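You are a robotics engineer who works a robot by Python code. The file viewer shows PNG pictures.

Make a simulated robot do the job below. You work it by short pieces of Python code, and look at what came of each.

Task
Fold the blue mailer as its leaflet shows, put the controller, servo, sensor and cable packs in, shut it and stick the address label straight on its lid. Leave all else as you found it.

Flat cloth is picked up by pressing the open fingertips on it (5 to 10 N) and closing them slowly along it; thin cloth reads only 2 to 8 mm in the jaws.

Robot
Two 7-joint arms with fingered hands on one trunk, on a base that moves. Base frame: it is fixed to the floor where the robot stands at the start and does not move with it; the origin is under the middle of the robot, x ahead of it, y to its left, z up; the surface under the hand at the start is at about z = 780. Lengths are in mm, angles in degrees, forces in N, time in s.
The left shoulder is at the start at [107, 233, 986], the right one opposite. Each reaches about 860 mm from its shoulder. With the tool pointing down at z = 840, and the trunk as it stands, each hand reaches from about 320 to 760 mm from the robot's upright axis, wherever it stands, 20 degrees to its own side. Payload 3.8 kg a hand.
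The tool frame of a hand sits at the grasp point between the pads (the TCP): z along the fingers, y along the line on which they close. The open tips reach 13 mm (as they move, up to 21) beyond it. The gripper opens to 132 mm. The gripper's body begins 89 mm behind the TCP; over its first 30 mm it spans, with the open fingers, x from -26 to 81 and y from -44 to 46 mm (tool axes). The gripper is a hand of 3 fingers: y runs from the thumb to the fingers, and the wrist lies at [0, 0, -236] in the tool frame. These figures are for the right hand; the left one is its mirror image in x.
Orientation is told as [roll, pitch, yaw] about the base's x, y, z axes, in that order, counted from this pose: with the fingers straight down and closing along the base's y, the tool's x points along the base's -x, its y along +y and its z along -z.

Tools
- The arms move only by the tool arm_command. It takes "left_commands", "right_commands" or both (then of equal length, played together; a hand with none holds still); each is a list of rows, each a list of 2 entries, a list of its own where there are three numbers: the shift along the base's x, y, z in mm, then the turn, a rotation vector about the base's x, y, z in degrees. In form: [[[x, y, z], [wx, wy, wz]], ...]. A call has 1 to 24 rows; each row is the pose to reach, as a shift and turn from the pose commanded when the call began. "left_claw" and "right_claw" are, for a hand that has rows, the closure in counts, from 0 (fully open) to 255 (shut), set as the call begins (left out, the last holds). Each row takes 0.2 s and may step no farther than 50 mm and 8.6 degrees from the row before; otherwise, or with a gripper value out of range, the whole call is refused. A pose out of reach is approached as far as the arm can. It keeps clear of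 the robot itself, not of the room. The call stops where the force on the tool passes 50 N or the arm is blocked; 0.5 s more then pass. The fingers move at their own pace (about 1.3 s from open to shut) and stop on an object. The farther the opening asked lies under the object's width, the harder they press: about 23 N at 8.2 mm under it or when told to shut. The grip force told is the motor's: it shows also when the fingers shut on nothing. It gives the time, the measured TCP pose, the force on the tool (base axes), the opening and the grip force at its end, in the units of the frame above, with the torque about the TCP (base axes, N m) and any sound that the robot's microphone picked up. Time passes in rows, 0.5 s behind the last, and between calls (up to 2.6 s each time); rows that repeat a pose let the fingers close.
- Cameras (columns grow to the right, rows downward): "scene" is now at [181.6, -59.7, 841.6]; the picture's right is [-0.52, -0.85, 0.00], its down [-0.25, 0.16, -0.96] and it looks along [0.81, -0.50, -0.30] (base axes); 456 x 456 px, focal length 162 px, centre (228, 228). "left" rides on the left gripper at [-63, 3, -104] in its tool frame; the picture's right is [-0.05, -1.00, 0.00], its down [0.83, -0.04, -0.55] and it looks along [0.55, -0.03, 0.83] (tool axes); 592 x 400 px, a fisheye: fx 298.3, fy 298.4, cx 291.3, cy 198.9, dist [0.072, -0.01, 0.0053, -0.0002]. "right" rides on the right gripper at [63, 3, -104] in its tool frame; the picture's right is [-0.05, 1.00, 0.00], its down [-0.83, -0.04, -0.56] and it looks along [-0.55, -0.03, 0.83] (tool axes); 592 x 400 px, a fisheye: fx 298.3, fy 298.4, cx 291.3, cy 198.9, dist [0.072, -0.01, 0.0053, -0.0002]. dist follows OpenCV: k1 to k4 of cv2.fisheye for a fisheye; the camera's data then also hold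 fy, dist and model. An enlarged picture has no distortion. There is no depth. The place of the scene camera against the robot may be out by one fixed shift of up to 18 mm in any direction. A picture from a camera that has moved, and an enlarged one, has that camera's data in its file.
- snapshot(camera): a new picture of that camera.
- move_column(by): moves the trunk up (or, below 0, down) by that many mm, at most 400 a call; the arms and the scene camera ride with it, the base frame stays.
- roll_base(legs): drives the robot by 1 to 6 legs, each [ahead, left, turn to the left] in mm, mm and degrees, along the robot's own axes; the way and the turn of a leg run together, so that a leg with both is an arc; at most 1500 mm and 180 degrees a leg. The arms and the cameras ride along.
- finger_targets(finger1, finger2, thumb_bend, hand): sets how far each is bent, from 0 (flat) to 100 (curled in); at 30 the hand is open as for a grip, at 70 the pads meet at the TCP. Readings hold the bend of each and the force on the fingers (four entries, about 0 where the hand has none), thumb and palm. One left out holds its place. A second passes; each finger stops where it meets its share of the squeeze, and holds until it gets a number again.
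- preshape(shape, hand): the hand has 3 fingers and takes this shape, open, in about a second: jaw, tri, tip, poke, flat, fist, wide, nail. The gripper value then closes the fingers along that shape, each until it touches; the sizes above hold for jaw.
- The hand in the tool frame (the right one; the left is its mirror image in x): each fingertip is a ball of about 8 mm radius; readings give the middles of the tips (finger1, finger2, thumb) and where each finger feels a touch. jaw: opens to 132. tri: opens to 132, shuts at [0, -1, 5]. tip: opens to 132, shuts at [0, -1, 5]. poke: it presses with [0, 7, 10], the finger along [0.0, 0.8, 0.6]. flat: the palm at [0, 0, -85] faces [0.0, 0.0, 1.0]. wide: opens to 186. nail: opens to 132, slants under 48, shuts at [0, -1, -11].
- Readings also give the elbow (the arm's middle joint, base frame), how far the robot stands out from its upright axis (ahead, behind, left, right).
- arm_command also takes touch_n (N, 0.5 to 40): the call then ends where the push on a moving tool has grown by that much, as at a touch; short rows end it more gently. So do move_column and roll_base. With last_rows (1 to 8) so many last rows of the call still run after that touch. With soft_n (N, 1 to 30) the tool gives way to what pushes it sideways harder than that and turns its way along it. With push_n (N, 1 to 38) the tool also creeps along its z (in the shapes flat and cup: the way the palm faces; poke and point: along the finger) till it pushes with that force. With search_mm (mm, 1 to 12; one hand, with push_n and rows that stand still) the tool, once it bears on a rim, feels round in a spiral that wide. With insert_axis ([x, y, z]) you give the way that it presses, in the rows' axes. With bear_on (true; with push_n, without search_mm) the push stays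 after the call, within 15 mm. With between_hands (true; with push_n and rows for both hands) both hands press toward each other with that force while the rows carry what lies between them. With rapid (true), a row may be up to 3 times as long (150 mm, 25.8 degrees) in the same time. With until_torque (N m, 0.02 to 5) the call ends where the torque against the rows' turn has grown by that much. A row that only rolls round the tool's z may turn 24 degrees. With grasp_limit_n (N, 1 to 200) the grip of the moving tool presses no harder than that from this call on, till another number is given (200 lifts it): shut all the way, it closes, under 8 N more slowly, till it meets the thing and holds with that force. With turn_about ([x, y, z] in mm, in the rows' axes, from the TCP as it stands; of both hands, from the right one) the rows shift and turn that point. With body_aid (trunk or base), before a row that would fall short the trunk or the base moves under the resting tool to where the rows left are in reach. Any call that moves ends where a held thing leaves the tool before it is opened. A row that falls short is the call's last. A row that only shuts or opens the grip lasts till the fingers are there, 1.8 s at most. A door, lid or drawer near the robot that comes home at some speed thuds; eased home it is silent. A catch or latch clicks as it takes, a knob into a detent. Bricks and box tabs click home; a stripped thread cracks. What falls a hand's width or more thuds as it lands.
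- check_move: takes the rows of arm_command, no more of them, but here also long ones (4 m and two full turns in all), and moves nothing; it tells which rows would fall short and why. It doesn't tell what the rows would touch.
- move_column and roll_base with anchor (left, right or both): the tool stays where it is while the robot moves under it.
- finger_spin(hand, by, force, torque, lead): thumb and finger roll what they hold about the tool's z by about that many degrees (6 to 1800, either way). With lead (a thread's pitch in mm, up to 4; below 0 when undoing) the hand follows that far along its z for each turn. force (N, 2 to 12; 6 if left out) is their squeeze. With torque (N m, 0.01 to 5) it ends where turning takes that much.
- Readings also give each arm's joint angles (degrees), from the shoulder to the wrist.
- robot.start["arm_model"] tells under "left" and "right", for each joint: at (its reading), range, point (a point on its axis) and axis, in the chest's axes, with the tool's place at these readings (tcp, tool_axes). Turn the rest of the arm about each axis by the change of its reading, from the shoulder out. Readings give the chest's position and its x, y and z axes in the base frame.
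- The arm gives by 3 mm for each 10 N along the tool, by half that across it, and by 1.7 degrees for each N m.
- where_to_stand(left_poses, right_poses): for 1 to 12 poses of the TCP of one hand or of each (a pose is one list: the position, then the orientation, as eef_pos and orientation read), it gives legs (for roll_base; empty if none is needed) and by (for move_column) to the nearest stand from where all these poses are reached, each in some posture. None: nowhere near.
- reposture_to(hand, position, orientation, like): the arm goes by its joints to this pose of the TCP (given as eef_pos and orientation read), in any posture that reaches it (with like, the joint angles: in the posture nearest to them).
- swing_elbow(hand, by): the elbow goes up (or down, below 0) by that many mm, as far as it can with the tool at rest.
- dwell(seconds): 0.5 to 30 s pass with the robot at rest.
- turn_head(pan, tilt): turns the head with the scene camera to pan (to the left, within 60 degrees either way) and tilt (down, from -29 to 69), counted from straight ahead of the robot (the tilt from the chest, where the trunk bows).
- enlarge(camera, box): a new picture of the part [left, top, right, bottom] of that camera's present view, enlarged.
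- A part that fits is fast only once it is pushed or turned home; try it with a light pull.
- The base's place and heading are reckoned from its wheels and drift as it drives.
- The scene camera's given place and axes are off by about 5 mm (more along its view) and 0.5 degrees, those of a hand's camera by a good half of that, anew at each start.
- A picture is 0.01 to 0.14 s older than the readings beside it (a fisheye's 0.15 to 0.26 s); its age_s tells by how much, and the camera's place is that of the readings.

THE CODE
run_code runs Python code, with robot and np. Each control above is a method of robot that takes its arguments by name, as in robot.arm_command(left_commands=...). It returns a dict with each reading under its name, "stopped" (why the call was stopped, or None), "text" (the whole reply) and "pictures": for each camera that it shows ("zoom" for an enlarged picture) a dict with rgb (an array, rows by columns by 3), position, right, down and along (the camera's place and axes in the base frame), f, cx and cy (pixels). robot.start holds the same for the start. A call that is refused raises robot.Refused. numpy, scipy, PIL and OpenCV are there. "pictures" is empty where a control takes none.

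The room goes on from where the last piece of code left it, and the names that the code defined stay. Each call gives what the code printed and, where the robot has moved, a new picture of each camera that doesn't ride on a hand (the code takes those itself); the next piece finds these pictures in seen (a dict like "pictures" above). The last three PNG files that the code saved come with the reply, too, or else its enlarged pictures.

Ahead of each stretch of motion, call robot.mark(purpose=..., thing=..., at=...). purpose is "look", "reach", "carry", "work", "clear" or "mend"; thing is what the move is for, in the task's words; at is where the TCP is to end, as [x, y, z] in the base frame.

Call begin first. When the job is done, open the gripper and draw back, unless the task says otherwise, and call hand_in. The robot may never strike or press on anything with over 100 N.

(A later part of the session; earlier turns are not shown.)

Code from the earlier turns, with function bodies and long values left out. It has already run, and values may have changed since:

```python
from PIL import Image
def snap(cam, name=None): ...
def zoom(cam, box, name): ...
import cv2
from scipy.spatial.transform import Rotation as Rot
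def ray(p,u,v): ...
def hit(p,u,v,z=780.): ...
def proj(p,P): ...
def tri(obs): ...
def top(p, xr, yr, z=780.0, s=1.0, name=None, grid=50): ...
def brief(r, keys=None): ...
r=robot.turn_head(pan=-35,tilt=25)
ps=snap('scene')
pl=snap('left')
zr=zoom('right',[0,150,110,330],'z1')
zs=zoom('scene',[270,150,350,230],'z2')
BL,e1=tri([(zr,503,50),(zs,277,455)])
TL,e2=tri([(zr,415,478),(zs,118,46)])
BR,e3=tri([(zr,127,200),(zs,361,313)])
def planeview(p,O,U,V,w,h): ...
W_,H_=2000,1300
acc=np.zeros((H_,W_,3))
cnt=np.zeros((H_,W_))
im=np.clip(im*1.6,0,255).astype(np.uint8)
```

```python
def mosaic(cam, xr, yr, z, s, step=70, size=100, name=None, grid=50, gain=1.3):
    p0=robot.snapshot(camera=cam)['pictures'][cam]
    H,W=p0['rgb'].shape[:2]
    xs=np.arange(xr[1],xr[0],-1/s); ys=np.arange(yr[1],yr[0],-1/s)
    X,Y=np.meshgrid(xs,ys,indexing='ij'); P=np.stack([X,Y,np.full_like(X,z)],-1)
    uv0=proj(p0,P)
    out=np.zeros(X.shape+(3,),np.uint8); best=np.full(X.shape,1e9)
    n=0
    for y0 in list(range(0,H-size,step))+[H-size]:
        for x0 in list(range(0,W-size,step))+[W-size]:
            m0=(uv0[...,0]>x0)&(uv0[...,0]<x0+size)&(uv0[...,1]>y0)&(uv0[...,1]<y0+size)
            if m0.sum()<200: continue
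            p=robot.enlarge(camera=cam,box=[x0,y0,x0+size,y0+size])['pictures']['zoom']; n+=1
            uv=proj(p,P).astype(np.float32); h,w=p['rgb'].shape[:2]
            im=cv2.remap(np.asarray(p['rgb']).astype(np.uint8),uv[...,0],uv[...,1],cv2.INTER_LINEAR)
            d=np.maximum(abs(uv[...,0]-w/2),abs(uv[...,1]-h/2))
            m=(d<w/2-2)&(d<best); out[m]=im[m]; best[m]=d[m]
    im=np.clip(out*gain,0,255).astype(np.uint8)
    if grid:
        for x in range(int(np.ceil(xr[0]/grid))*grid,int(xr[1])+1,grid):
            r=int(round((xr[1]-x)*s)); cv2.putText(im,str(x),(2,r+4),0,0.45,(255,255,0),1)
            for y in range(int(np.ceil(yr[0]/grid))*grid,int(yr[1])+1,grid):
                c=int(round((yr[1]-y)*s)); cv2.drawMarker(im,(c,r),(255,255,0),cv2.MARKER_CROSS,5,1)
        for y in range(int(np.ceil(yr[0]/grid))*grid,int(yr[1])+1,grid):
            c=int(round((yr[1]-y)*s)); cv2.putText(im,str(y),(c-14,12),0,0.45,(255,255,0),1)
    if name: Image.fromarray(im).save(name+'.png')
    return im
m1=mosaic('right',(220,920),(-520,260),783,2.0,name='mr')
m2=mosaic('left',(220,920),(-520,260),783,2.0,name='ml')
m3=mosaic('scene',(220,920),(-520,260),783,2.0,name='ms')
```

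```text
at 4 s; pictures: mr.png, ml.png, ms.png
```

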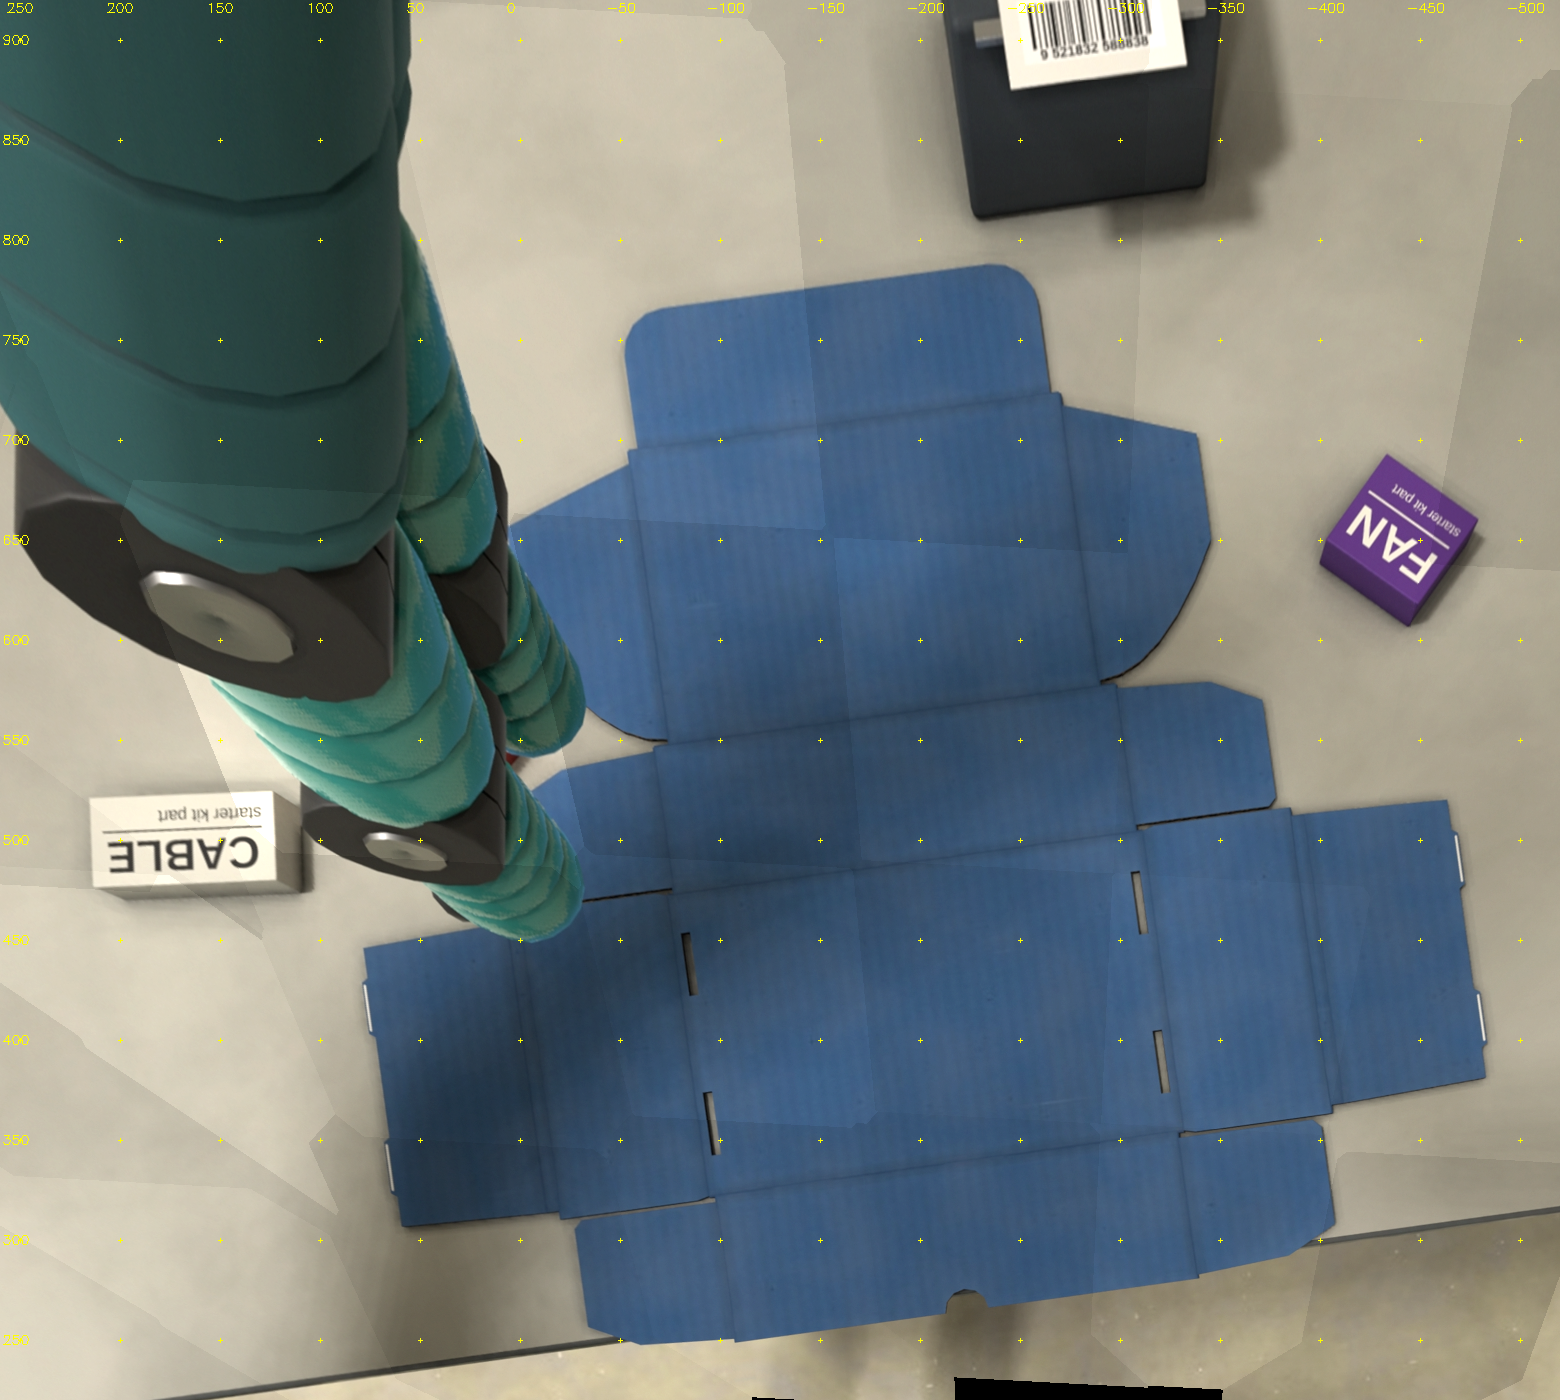

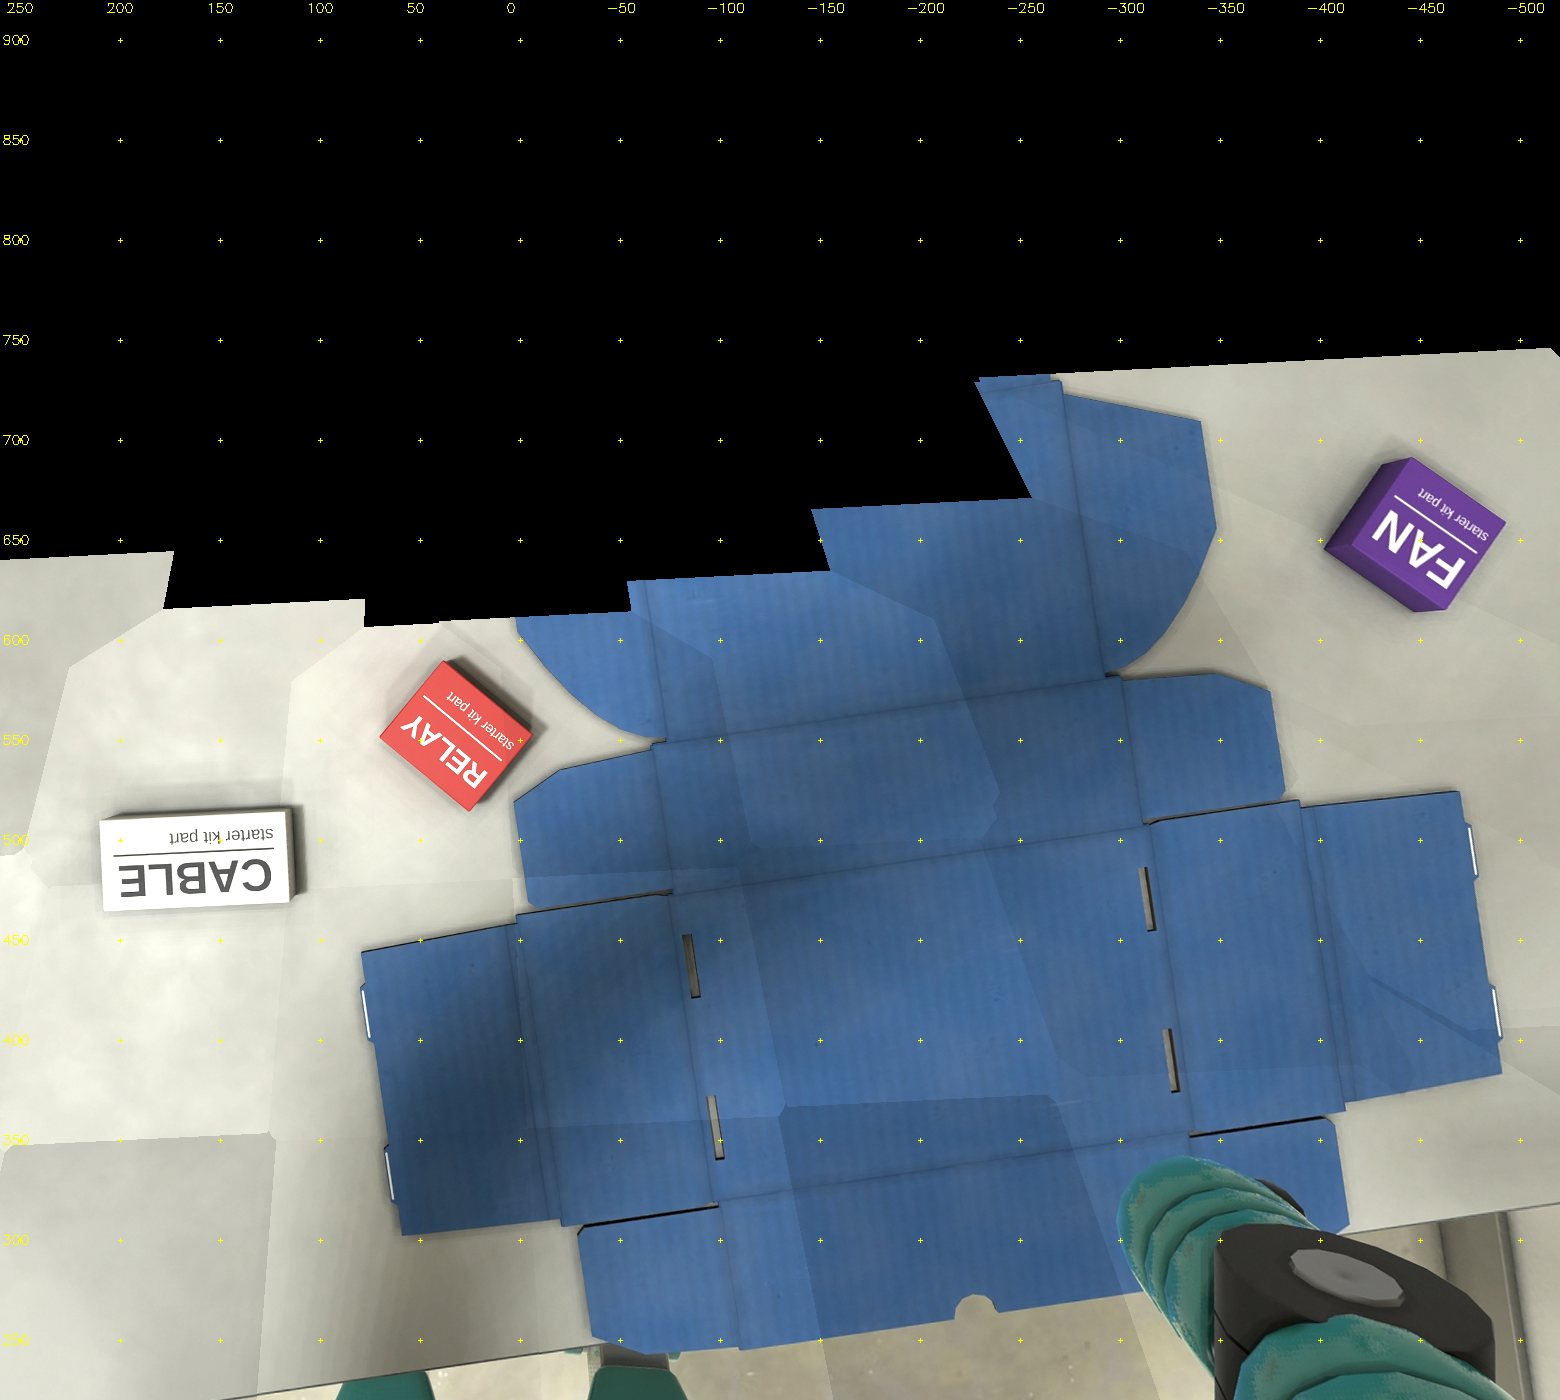

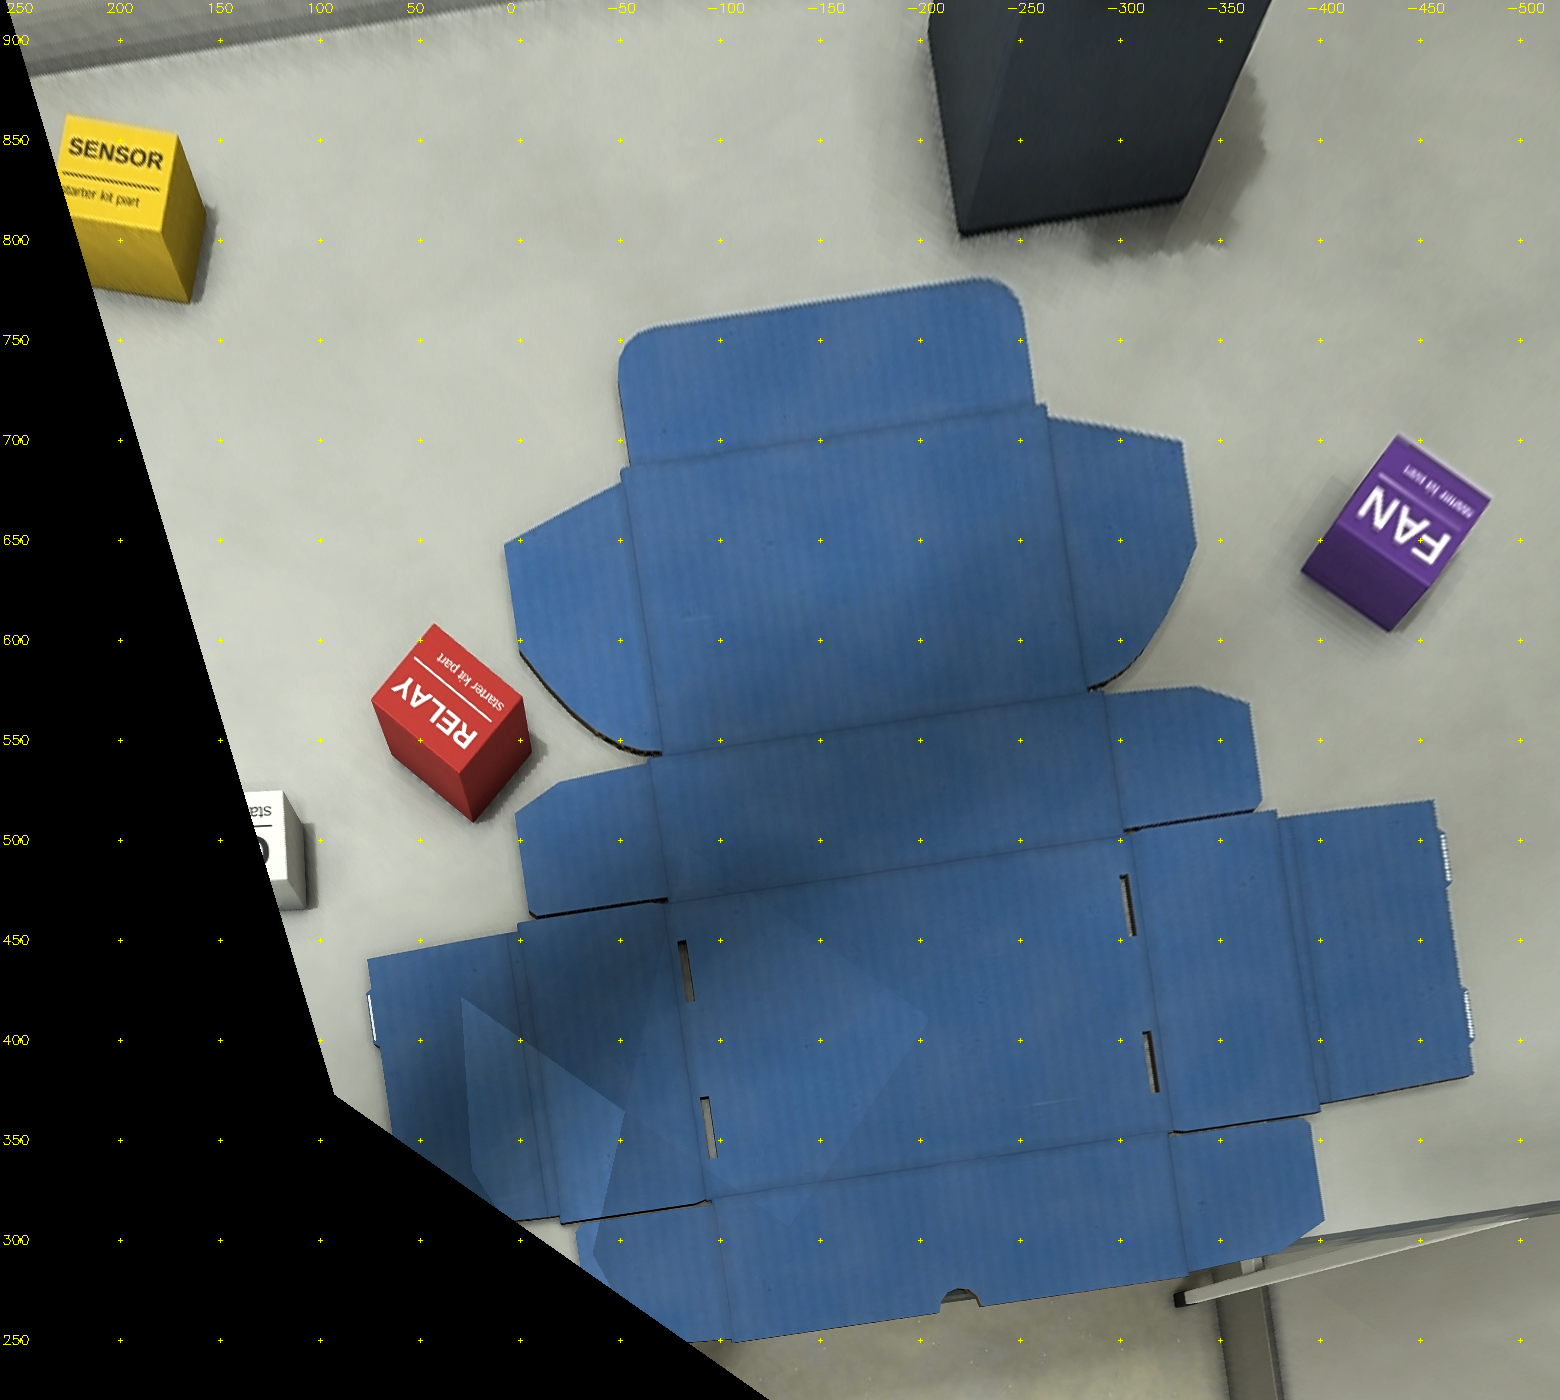

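```python
zl_r=zoom('right',[270,265,345,340],'z1')
zl_s=zoom('scene',[152,185,205,238],'z2')
zp_s=zoom('scene',[235,175,285,225],'z3')
```

```text
at 4 s; pictures: z1.png, z2.png, z3.png
```

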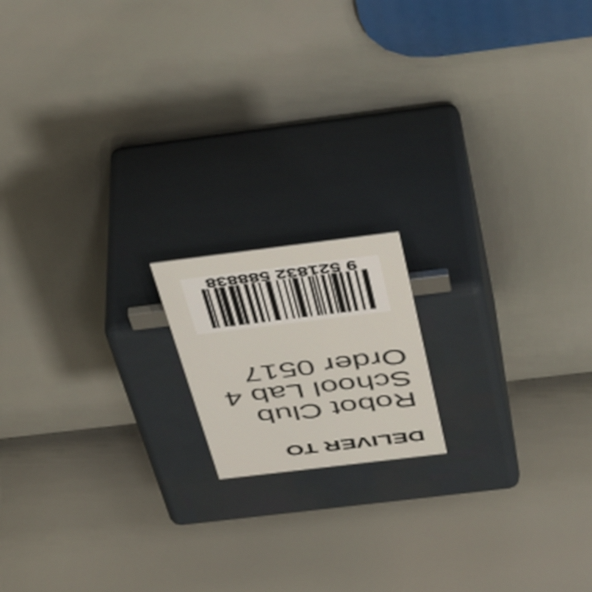

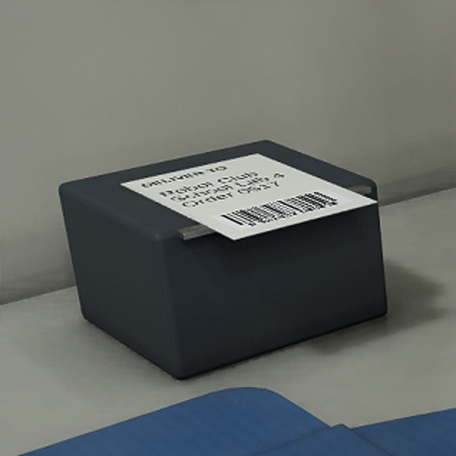

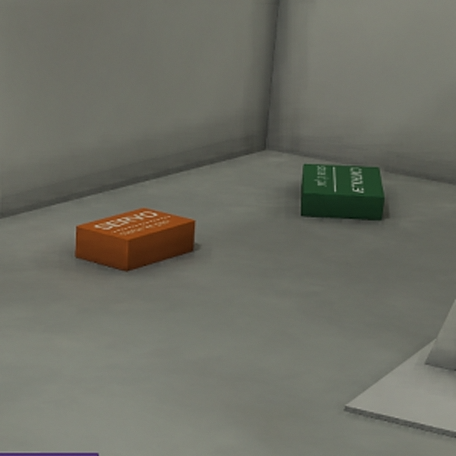

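```python
for n,a,b in [('FL',(399,232),(233,239)),('FR',(150,263),(378,201)),('BL',(447,453),(120,184)),('BR',(219,479),(248,151)),('dispFL bottom',(458,103),(178,379)),('dispFR bottom',(112,150),(387,313))]:
    print(n,*tri([(zl_r,*a),(zl_s,*b)]))
print('servo',hit(zp_s,77,258),hit(zp_s,128,270),hit(zp_s,194,250))
print('ctrl',hit(zp_s,302,215),hit(zp_s,383,220)); print('corner',hit(zp_s,267,150))
zf=zoom('scene',[255,0,385,130],'z1')
zf2=zoom('scene',[20,10,110,100],'z2')
zf3=zoom('right',[400,110,560,270],'z3')
```

```text
FL [ 793.8 -250.9  847.1] [0.5, 0.5]
FR [ 803.9 -326.6  847.8] [0.9, 0.9]
BL [ 909.8 -234.1  846. ] [0.5, 0.5]
BR [ 925.  -308.8  845.6] [3.3, 3.3]
dispFL bottom [ 821.2 -224.3  774.3] [0.3, 0.3]
dispFR bottom [ 841.2 -342.5  772.8] [1.1, 1.1]
servo [ 926.4 -688.2  780. ] [ 886.5 -697.5  780. ] [ 895.7 -765.   780. ]
ctrl [ 917.1 -894.   780. ] [ 873.9 -931.3  780. ]
corner [ 1085.  -1034.5   780. ]
at 4 s; pictures: z1.png, z2.png, z3.png
```

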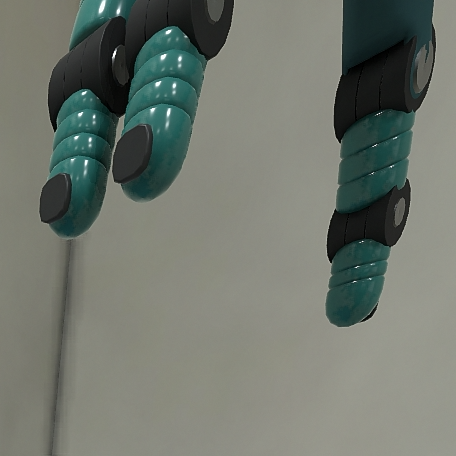

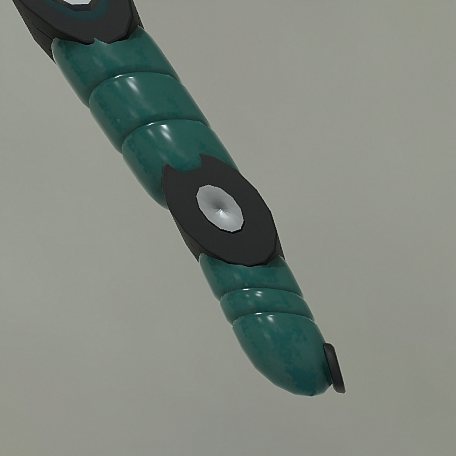

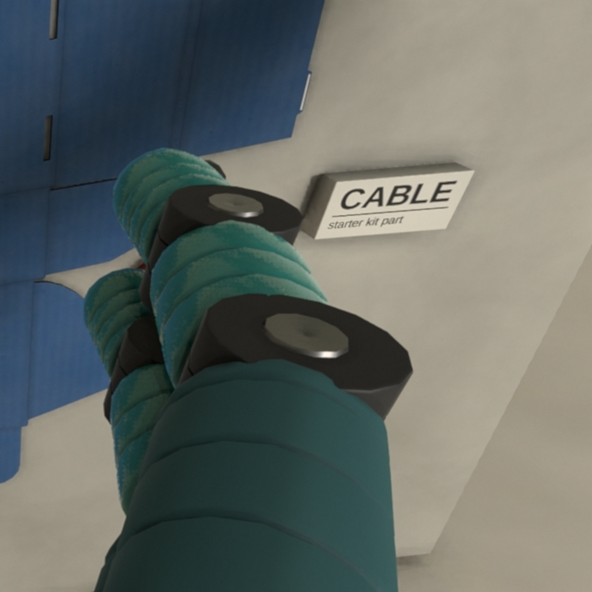

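```python
from scipy.optimize import least_squares
R0=np.diag([-1.,1,-1])
def ori2R(o): return Rot.from_euler('xyz',o,degrees=True).as_matrix()@R0
def R2ori(R): return Rot.from_matrix(R@R0.T).as_euler('xyz',degrees=True)
def unit(a): a=np.array(a,float); return a/np.linalg.norm(a)
def Rzy(z,y):
    z=unit(z); y=np.array(y,float); y=unit(y-z*(y@z)); return np.column_stack([np.cross(y,z),y,z])
def rv(v): return Rot.from_rotvec(np.array(v,float),degrees=True).as_matrix()
AM=robot.start['arm_model']
def fk(h,q,chest):
    m=AM[h]; R=np.eye(3); t=np.zeros(3); pts=[]
    for i in range(7):
        p=np.array(m['point'][i]); pts.append(R@p+t)
        Ri=rv(unit(m['axis'][i])*(q[i]-m['at'][i])); t=t+R@(p-Ri@p); R=R@Ri
    P=R@np.array(m['tcp'])+t; A=R@np.array(m['tool_axes']).T
    cp,cA=chest
    return cp+cA@P, cA@A, [cp+cA@p for p in pts]
def chest_of(r): return np.array(r['chest position']), np.array(r['chest axes']).T
last=robot.turn_head.__self__ if False else None
r_now=r
for h in ('left','right'):
    P,A,pts=fk(h,r[h+'_joint angles'],chest_of(r)); print(P,R2ori(A),r[h+'_eef_pos'],pts[3],r[h+'_elbow'])
def chest_at(hh):
    f=hh/200.; return np.array([58.8-70.5*f,0,978.4+199.6*f]), rv([0,33.9-25*f,0])
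def ik(h,P,R,chest,q0):
    lo,hi=np.array(AM[h]['range']).T; q0=np.clip(q0,lo+1,hi-1); mid=(lo+hi)/2
    def res(q):
        p,A,_=fk(h,q,chest)
        return np.r_[p-P, Rot.from_matrix(A@R.T).as_rotvec(degrees=True)*3, (q-q0)*0.01, 0.8*((q-mid)/(hi-mid))**7]
    s=least_squares(res,q0,bounds=(lo,hi)); return s.x,np.linalg.norm(s.fun[:6])
def tcp_for(tip_w,R,tip_t): return np.array(tip_w,float)-R@np.array(tip_t,float)
def mir(v): return np.array([v[0],-v[1],v[2]])
def test(D,hh):
    ch=chest_at(hh); print('D',D,'trunk',hh)
    T=[('R dust',[215,-150,8],[0.3,0.75,-0.55],[0,0,-1]),('R lid90',[85,-150,150],[0.1,1,-0.3],[1,0,0]),('R lid125',[0,-150,125],[0,1,-0.3],[1,0,0.3]),
       ('R front0',[-135,-70,-10],[0.5,0.55,-0.65],[-0.3,0,-1]),('R front1',[-50,-70,55],[0.3,0.3,-0.9],[-1,0,0]),('R ears',[0,-165,40],[0,.87,-.5],[1,0,0]),
       ('R side0',[-55,-250,-10],[0.3,0.7,-0.6],[0,0,-1]),('R side1',[0,-115,30],[0,0,-1],[0,-1,0])]
    q=np.array(r['right_joint angles'])
    for n,p,z,y in T:
        q,e=ik('right',np.array(p)+[D,0,780],Rzy(z,y),ch,q); print('  ',n,np.round(q),round(e,1))
    q=np.array(r['left_joint angles'])
    for n,p,z,y in [('L drag0',[55,30,8],[0.2,0,-1],[0,-1,0]),('L drag1',[-55,30,8],[0.2,0,-1],[0,-1,0]),('L hold',[10,30,8],[0.64,0,-0.77],[0,-1,0]),('L hold2',[10,30,8],[0.64,0,-0.77],[0,1,0]),('L ears',[0,165,40],[0,-.87,-.5],[1,0,0])]:
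        q,e=ik('left',np.array(p)+[D,0,780],Rzy(z,y),ch,q); print('  ',n,np.round(q),round(e,1))
test(475,200); test(475,130)
```

```text
[ 514.9   12.5 1153.8] [-0.2  0.1 -0.1] [515.8, 12.7, 1152.2] [ 341.   236.6 1293.9] [342.9, 235.9, 1291.1]
[ 326.5 -293.7 1154.1] [ 0.   0.2 -0. ] [327.4, -294.6, 1152.6] [  78.8 -459.  1407.8] [79.2, -458.1, 1404.9]
D 475 trunk 200
   R dust [ -66.  147.   45.   98.   49.    8. -137.] 224.6
   R lid90 [ -66.  147.   56.   96.   -7.   23. -172.] 115.5
   R lid125 [ -66.  146.   54.  109.  -29.   13. -172.] 118.9
   R front0 [-66. 147.  37. 134. -25. -18. -43.] 125.6
   R front1 [-66. 147.  53. 124.  57. -17. -78.] 97.9
   R ears [ -66.  147.   36.  105. -145.  -24.  -53.] 104.7
   R side0 [ -66.  147.   23.  110. -110.  -21.   11.] 76.2
   R side1 [-66. 147.  53. 115. -89.  26. -25.] 135.6
   L drag0 [ 115.   16. -137.   85.  -90.   26. -172.] 25.4
   L drag1 [ 115.   21. -130.  102.  -98.   35. -163.] 0.0
   L hold [ 104.   21. -125.  104. -143.   60. -134.] 0.0
   L hold2 [ 160.  -23. -147.  121. -164.   24. -172.] 208.0
   L ears [ 162.  -23. -147.  144. -164.   66. -172.] 404.5
D 475 trunk 130
   R dust [ -66.  147.   55.   90.   26.   12. -116.] 133.9
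   R lid90 [ -66.  145.   69.   83.   -7.   44. -172.] 70.0
   R lid125 [ -66.  134.   71.  109.  -29.   29. -172.] 89.0
   R front0 [-66. 147.  46. 138. -17. -30. -53.] 47.0
   R front1 [-66. 147.  72. 125.  67. -35. -84.] 30.7
   R ears [ -66.  147.   44.   92. -155.  -43.  -43.] 24.4
   R side0 [ -63.  142.   25.  105. -122.  -35.   19.] 0.0
   R side1 [-66. 147.  72. 111. -85.  45. -25.] 72.9
   L drag0 [ 130.   27. -131.   97.  -90.   35. -172.] 23.3
   L drag1 [ 131.   31. -125.  113.  -95.   42. -163.] 0.0
   L hold [ 121.   29. -122.  117. -137.   65. -134.] 0.0
   L hold2 [ 170.  -23. -147.  129. -164.   35. -172.] 181.9
   L ears [ 170.  -23. -147.  144. -164.   71. -172.] 385.3
at 4 s; pictures: none, as the robot has not moved
```

```python
def rodr(a,t):
    K=np.array([[0,-a[2],a[1]],[a[2],0,-a[0]],[-a[1],a[0],0]]); return np.eye(3)+np.sin(t)*K+(1-np.cos(t))*K@K
AMn={h:dict(pt=np.array(AM[h]['point']),ax=np.array([unit(a) for a in AM[h]['axis']]),at=np.array(AM[h]['at']),rg=np.array(AM[h]['range']),tcp=np.array(AM[h]['tcp']),ta=np.array(AM[h]['tool_axes']).T) for h in AM}
def fkj(h,q,chest):
    m=AMn[h]; cp,cA=chest; R=cA.copy(); t=cp.copy(); pts=[]; axs=[]
    for i in range(7):
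        p=m['pt'][i]; pts.append(R@p+t); axs.append(R@m['ax'][i])
        Ri=rodr(m['ax'][i],np.radians(q[i]-m['at'][i])); t=t+R@(p-Ri@p); R=R@Ri
    P=R@m['tcp']+t; pts=np.array(pts); axs=np.array(axs)
    J=np.r_[np.cross(axs,P-pts).T, axs.T*200]
    return P,R@m['ta'],pts,J
def ik(h,P,R,chest,q0,it=80):
    lo,hi=AMn[h]['rg'].T; q=np.clip(np.array(q0,float),lo,hi); mid=(lo+hi)/2; half=(hi-lo)/2
    for k in range(it):
        p,A,pts,J=fkj(h,q,chest)
        e=np.r_[P-p,Rot.from_matrix(R@A.T).as_rotvec()*200]
        n=np.linalg.norm(e); e=e*min(1,60/max(n,1e-9))
        Ji=J.T@np.linalg.inv(J@J.T+100*np.eye(6))
        g=-0.15*((q-mid)/half)**5 if k<it-10 else np.zeros(7)
        dq=Ji@e+(np.eye(7)-Ji@J)@g
        q=np.clip(q+np.degrees(np.clip(dq,-.3,.3)),lo,hi)
    p,A,pts,J=fkj(h,q,chest)
    return q,np.linalg.norm(np.r_[P-p,Rot.from_matrix(R@A.T).as_rotvec()*200]),pts
rng=np.random.default_rng(0)
def ikall(h,P,R,chest,n=14):
    lo,hi=AMn[h]['rg'].T; sols=[]
    for i in range(n):
        q,e,pts=ik(h,P,R,chest,lo+(hi-lo)*(0.15+0.7*rng.random(7)))
        if e<2 and all(np.abs(q-s[0]).max()>25 for s in sols): sols.append((q,pts))
    return sols
def test(D,hh):
    ch=chest_at(hh); print('D',D,'trunk',hh)
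    T=[('R dust',[215,-150,8],[0.3,0.75,-0.55],[0,0,-1]),('R lid90',[85,-150,150],[0.1,1,-0.3],[1,0,0]),('R lid125',[0,-150,125],[0,1,-0.3],[1,0,0.3]),
       ('R front0',[-135,-70,-10],[0.5,0.55,-0.65],[-0.3,0,-1]),('R front1',[-50,-70,55],[0.3,0.3,-0.9],[-1,0,0]),('R ears',[0,-165,40],[0,.87,-.5],[1,0,0]),
       ('R side0',[-55,-250,-10],[0.3,0.7,-0.6],[0,0,-1]),('R side1',[0,-115,30],[0,0,-1],[0,-1,0]),('R side1b',[0,-115,30],[0,0,-1],[0,1,0]),
       ('L drag0',[55,30,8],[0.2,0,-1],[0,1,0]),('L hold',[10,30,8],[0.64,0,-0.77],[0,-1,0]),('L hold2',[10,30,8],[0.64,0,-0.77],[0,1,0]),('L ears',[0,165,40],[0,-.87,-.5],[1,0,0])]
    for n,p,z,y in T:
        print(n)
        for q,pts in ikall('right' if n[0]=='R' else 'left',np.array(p)+[D,0,780.],Rzy(z,y),ch): print('     ',np.round(q),'elbow',np.round(pts[3]))
test(475,170)
```

```text
D 475 trunk 170
R dust
R lid90
      [  48.   35.   -3.   70.  -75.   84. -164.] elbow [ 243. -386.  946.]
      [ 48.  35.  -4.  70. 105. -84.  16.] elbow [ 243. -387.  947.]
      [  91.   63. -109.   71.   20.   59.  147.] elbow [ 296. -439. 1162.]
      [  99.   59. -125.   71. -146.  -62.  -41.] elbow [ 309. -418. 1186.]
      [108.  10. 145.  71. 119. 115. 127.] elbow [ 364. -193. 1158.]
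R lid125
      [  99.   66. -127.   87. -150.  -59.  -64.] elbow [ 286. -448. 1193.]
      [ 79.  71. -95.  87.   6.  54. 133.] elbow [ 251. -484. 1140.]
      [ 35.  39.  -6.  86. 111. -83.   1.] elbow [ 184. -420.  922.]
R front0
      [  77.   59. -115.  135.  162.   50.  111.] elbow [ 283. -444. 1090.]
      [ -8.  -8.  -7. 133.  26. -80. 148.] elbow [ -65. -193.  835.]
      [ 61.  62. -96. 135.  -9. -47. -88.] elbow [ 235. -475. 1046.]
      [  -1.   21.  -22.  133. -152.   65.   -2.] elbow [ -27. -347.  841.]
R front1
      [  65.   53.  -61.  124. -125.   72.   85.] elbow [ 278. -431. 1045.]
      [ 70.  55. -68. 124.  56. -68. -91.] elbow [ 286. -432. 1069.]
      [ 113.   53. -119.  124.   52.  -36.  -62.] elbow [ 328. -366. 1245.]
R ears
      [ 36.  44. -18.  82. 106. -77.  12.] elbow [ 184. -439.  938.]
      [  99.   59. -135.   83. -150.  -51.  -51.] elbow [ 307. -422. 1180.]
      [  86.   66. -112.   83.    7.   47.  144.] elbow [ 279. -458. 1146.]
      [  35.   42.  -14.   82.  -77.   80. -167.] elbow [ 182. -430.  929.]
      [ 100.    0.  138.   83.  -64. -113.  -69.] elbow [ 350. -153. 1102.]
R side0
      [ 10.  41.   2. 103.  85. -71. 118.] elbow [  50. -450.  896.]
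      [  88.   79. -128.  104. -140.  -25.   25.] elbow [ 223. -505. 1175.]
      [ 10.  46.  -2. 103. -91.  65. -62.] elbow [  52. -471.  915.]
      [ 21.  72. -35. 103. -63.  36. -71.] elbow [  97. -538. 1032.]
      [  49.   83.  -76.  104.  -23.   22. -101.] elbow [ 153. -540. 1110.]
      [  95.    1.  140.  103.  -53. -110.   15.] elbow [ 348. -168. 1077.]
R side1
      [ 93.  47. -90.  95. -92.  71. -22.] elbow [ 341. -363. 1147.]
      [ 76.  44. -66.  95.  75. -87. 155.] elbow [ 323. -372. 1068.]
R side1b
      [ 79.  45. -70.  95.  77. -84. -24.] elbow [ 327. -372. 1082.]
      [ 84.  46. -77.  95. -99.  79. 157.] elbow [ 333. -371. 1106.]
      [ 111.   43. -116.   95.  -76.   52.  155.] elbow [ 350. -319. 1226.]
L drag0
      [  92.   32.  -89.   82. -105.   68.  -16.] elbow [ 360.  285. 1116.]
      [  52.   -7.   -9.   81.   -3. -107.  115.] elbow [236. 155. 908.]
L hold
      [ 71.  33. -79. 110.  22. -87.   5.] elbow [ 319.  326. 1013.]
      [ 37.  11. -41. 109.  -7. -93. -39.] elbow [183. 263. 860.]
L hold2
      [ 26.  -5. -27. 108. -21. -88. 120.] elbow [117. 188. 837.]
      [  96.   32. -106.  110. -146.   74.   30.] elbow [ 362.  281. 1129.]
      [ 22. -14. -21. 108. 154.  84. -69.] elbow [ 91. 147. 841.]
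L ears
      [ 36.  45. -19.  82. 107. -76.  12.] elbow [185. 441. 941.]
      [  86.   66. -112.   83.    7.   47.  144.] elbow [ 279.  458. 1145.]
      [  99.   59. -135.   83. -150.  -51.  -51.] elbow [ 307.  422. 1180.]
      [  35.   41.  -14.   82.  -78.   80. -167.] elbow [182. 428. 927.]
at 4 s; pictures: none, as the robot has not moved
```

```python
za=zoom('left',[330,170,592,400],'z1')
zb=zoom('left',[0,170,260,400],'z2')
zc=zoom('right',[0,0,250,200],'z3')
print(hit(pl,403,337,0),hit(pl,403,337,700),hit(pl,420,335,0))
```

```text
[-1639.5 -1058.3     0. ] [-403.8 -458.9  700. ] [-1627.5 -1216.      0. ]
at 4 s; pictures: z1.png, z2.png, z3.png
```

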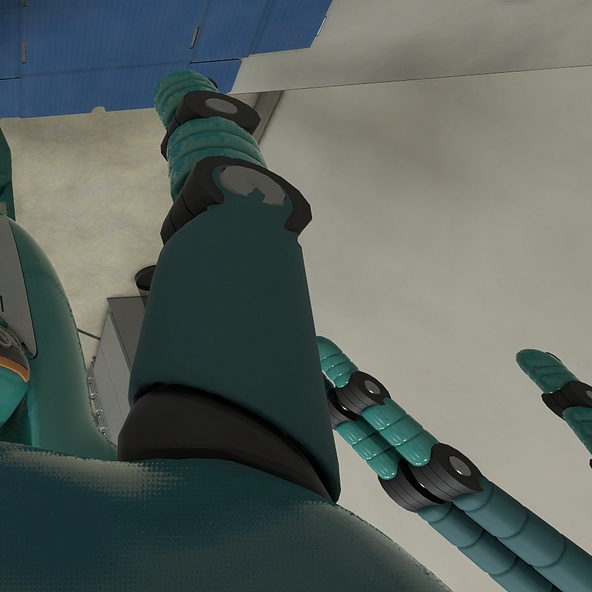

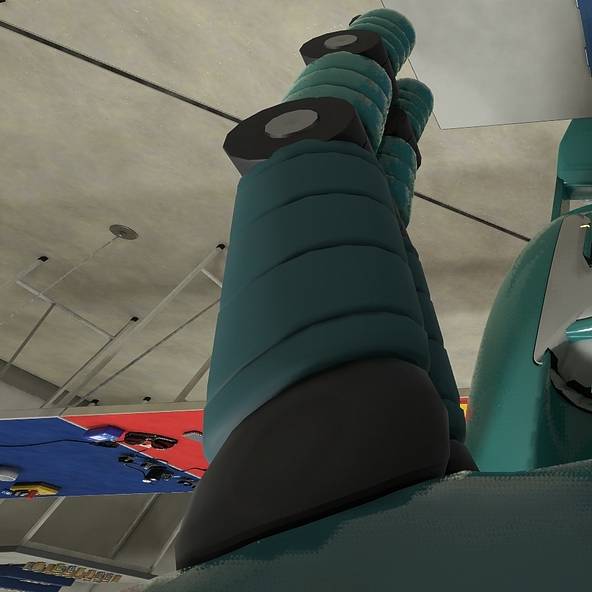

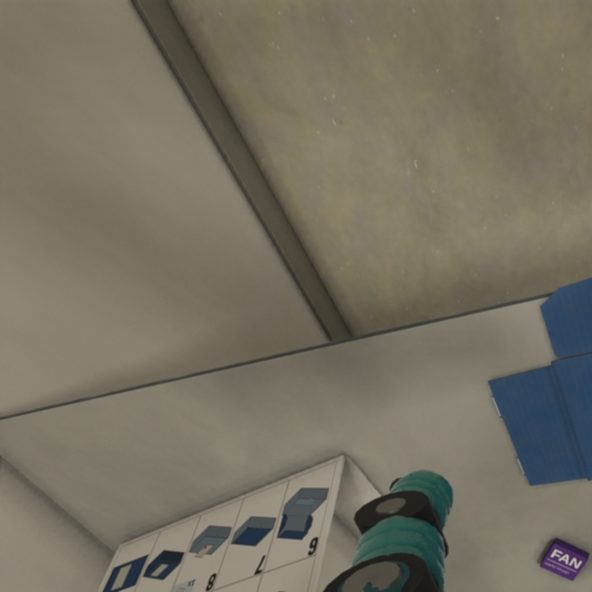

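```python
rd=robot.snapshot(camera='right'); print([k for k in rd.keys()])
Pr=np.array(r['right_eef_pos']); Rr=ori2R(r['right_orientation'])
def toolhit(p,u,v,P,R,x):
    o,w=ray(p,u,v); o=R.T@(o-P); w=R.T@w; return o+w*(x-o[0])/w[0]
print('J3',toolhit(zf3,235,205,Pr,Rr,22),'J2',toolhit(zf3,307,335,Pr,Rr,24),'tip',toolhit(zf3,160,195,Pr,Rr,12))
Pl=np.array(r['left_eef_pos']); Rl=ori2R(r['left_orientation'])
print('thumb L J3',toolhit(zf2,220,209,Pl,Rl,10),'J2',toolhit(zf2,78,-8,Pl,Rl,12),'ball',toolhit(zf2,292,352,Pl,Rl,0),'nail',toolhit(zf2,341,392,Pl,Rl,0),toolhit(zf2,328,345,Pl,Rl,0))
for D in (430,450,470):
  for hh in (90,130,170):
    ch=chest_at(hh); out=[]
    for n,p,z,y,q0 in [('dust',[215,-150,15],[0.3,0.75,-0.55],[0,0,-1],[30,40,0,60,90,-70,100]),('dustT',[215,-150,15],[0.3,0.75,-0.55],[0,0,1],[30,40,0,60,90,-70,-70]),('dust2',[215,-150,15],[0.5,0.6,-0.55],[0,0,1],[30,40,0,60,90,-70,-70]),('front0',[-135,-70,-10],[0.5,0.55,-0.65],[0.3,0,1],[50,60,-80,130,0,-50,-60])]:
        q,e,pts=ik('right',np.array(p)+[D,0,780.],Rzy(z,y),ch,q0); out.append(f"{n} e{e:.0f} q4 {q[3]:.0f}")
    print(D,hh,out)
```

```text
['stopped', 'text', 'taken', 'pictures']
J3 [ 22.   66.6 -18.5] J2 [ 24.   54.2 -50.2] tip [12.  72.3  6.9]
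thumb L J3 [ 10.  -68.8  -7.7] J2 [ 12.  -57.4 -35.4] ball [  0.  -73.7  13. ] nail [  0.  -81.2  19.4] [  0.  -81.3  10.4]
430 90 ['dust e0 q4 73', 'dustT e0 q4 73', 'dust2 e0 q4 90', 'front0 e116 q4 144']
430 130 ['dust e0 q4 64', 'dustT e0 q4 64', 'dust2 e0 q4 82', 'front0 e35 q4 144']
430 170 ['dust e0 q4 50', 'dustT e0 q4 50', 'dust2 e0 q4 72', 'front0 e0 q4 139']
450 90 ['dust e0 q4 67', 'dustT e0 q4 67', 'dust2 e0 q4 85', 'front0 e89 q4 144']
450 130 ['dust e0 q4 55', 'dustT e0 q4 55', 'dust2 e0 q4 76', 'front0 e14 q4 144']
450 170 ['dust e0 q4 39', 'dustT e0 q4 39', 'dust2 e0 q4 65', 'front0 e0 q4 137']
470 90 ['dust e0 q4 59', 'dustT e0 q4 59', 'dust2 e0 q4 79', 'front0 e62 q4 144']
470 130 ['dust e0 q4 46', 'dustT e0 q4 46', 'dust2 e0 q4 70', 'front0 e0 q4 143']
470 170 ['dust e0 q4 18', 'dustT e0 q4 18', 'dust2 e0 q4 58', 'front0 e0 q4 135']
at 4 s; pictures: none, as the robot has not moved
```

```python
robot.mark(purpose="reach", thing="blue mailer", at=[360,-208,1150])
r=robot.roll_base(legs=[[-176,-282,7.9]]); brief(r); print(r['robot x, y, heading'])
r=robot.turn_head(pan=0,tilt=28); print(r['robot x, y, heading'],r['left_joint angles'],r['right_joint angles'])
pl=snap('left'); pr=snap('right')
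```

```text
t 7.6 stopped None
left: pos [350.8, -221.1, 1153.6] ori [-0.3, 0.0, 6.9] F [-0.3, 0.4, -0.2] open 132.2 ff 0.0
right: pos [202.2, -548.6, 1152.2] ori [0.0, 0.1, 7.0] F [-0.2, 0.3, 0.7] open 131.9 ff 0.0
[-158.9, -294.5, 7.0]
[-158.9, -294.6, 7.0] [112.1, 29.6, -63.3, 60.7, -81.7, 108.0, -32.0] [-3.6, 135.4, 31.0, 113.9, 135.5, -82.9, -52.4]
at 9 s; pictures: scene, left.png, right.png
```

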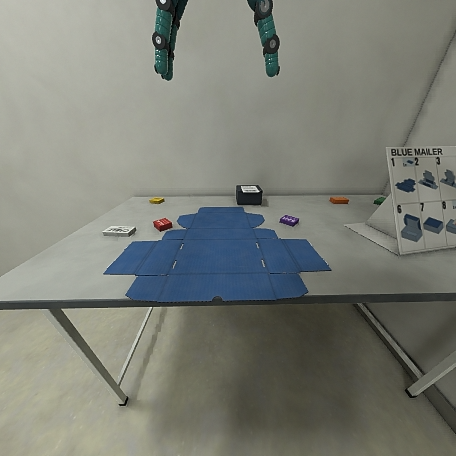

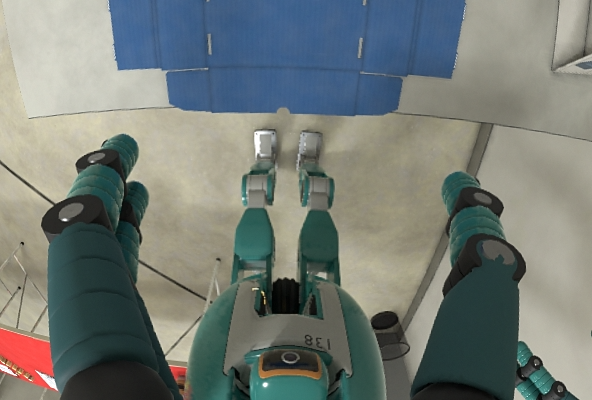

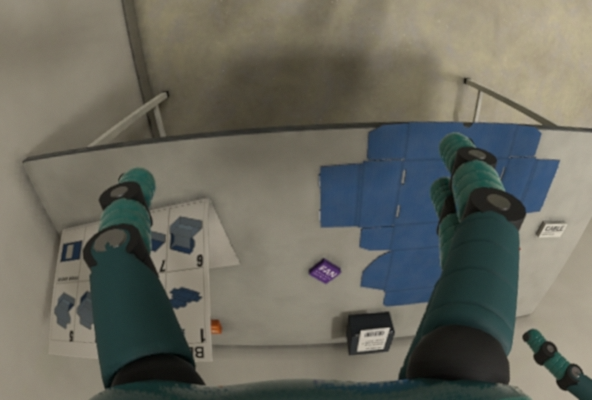

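```python
TZ=780.
def frame(x,y,yaw,z=None):
    return (np.array([x,y,TZ if z is None else z],float), rv([0,0,yaw]))
def W(F,p): return F[0]+np.asarray(p,float)@F[1].T
def L(F,P): return (np.asarray(P,float)-F[0])@F[1]
def mosaicF(cam,F,ur,vr,z,s,step=60,size=100,name=None,grid=50,gain=1.3):
    p0=robot.snapshot(camera=cam)['pictures'][cam]; H,Wd=p0['rgb'].shape[:2]
    X,Y=np.meshgrid(np.arange(ur[1],ur[0],-1/s),np.arange(vr[1],vr[0],-1/s),indexing='ij')
    P=W(F,np.stack([X,Y,np.full_like(X,z)],-1)); uv0=proj(p0,P)
    out=np.zeros(X.shape+(3,),np.uint8); best=np.full(X.shape,1e9)
    for y0 in list(range(0,H-size,step))+[H-size]:
        for x0 in list(range(0,Wd-size,step))+[Wd-size]:
            m0=(uv0[...,0]>x0)&(uv0[...,0]<x0+size)&(uv0[...,1]>y0)&(uv0[...,1]<y0+size)
            if m0.sum()<200: continue
            p=robot.enlarge(camera=cam,box=[x0,y0,x0+size,y0+size])['pictures']['zoom']
            uv=proj(p,P).astype(np.float32); h,w=p['rgb'].shape[:2]
            im=cv2.remap(np.asarray(p['rgb']).astype(np.uint8),uv[...,0],uv[...,1],cv2.INTER_LINEAR)
            d=np.maximum(abs(uv[...,0]-w/2),abs(uv[...,1]-h/2)); m=(d<w/2-2)&(d<best); out[m]=im[m]; best[m]=d[m]
    im=np.clip(out*gain,0,255).astype(np.uint8)
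    if grid:
        for x in range(int(np.ceil(ur[0]/grid))*grid,int(ur[1])+1,grid):
            rr=int(round((ur[1]-x)*s)); cv2.putText(im,str(x),(2,rr+4),0,0.45,(255,255,0),1)
            for y in range(int(np.ceil(vr[0]/grid))*grid,int(vr[1])+1,grid):
                cv2.drawMarker(im,(int(round((vr[1]-y)*s)),rr),(255,255,0),cv2.MARKER_CROSS,5,1)
        for y in range(int(np.ceil(vr[0]/grid))*grid,int(vr[1])+1,grid):
            cv2.putText(im,str(y),(int(round((vr[1]-y)*s))-14,12),0,0.45,(255,255,0),1)
    if name: Image.fromarray(im).save(name+'.png')
    return im
B=frame(413.5,-205,8.0)
_=mosaicF('left',B,(-200,150),(-320,320),3,2,name='ml')
_=mosaicF('scene',B,(-200,400),(-320,320),3,2,name='ms')
acc=np.zeros((1300,2200,3)); cnt=np.zeros((1300,2200))
for y0 in (200,230,260):
    for x0 in (45,75,105):
        p=robot.enlarge(camera='right',box=[x0,y0,x0+50,y0+50])['pictures']['zoom']
        im,m=planeview(p,TL,(BR-BL)*1.1,BL-TL,2200,1300); acc[m]+=im[m]; cnt[m]+=1
Image.fromarray(np.clip(acc/np.maximum(cnt,1)[...,None]*1.5,0,255).astype(np.uint8)[650:,1200:]).save('leaf2.png')
```

```text
at 9 s; pictures: ml.png, ms.png, leaf2.png
```

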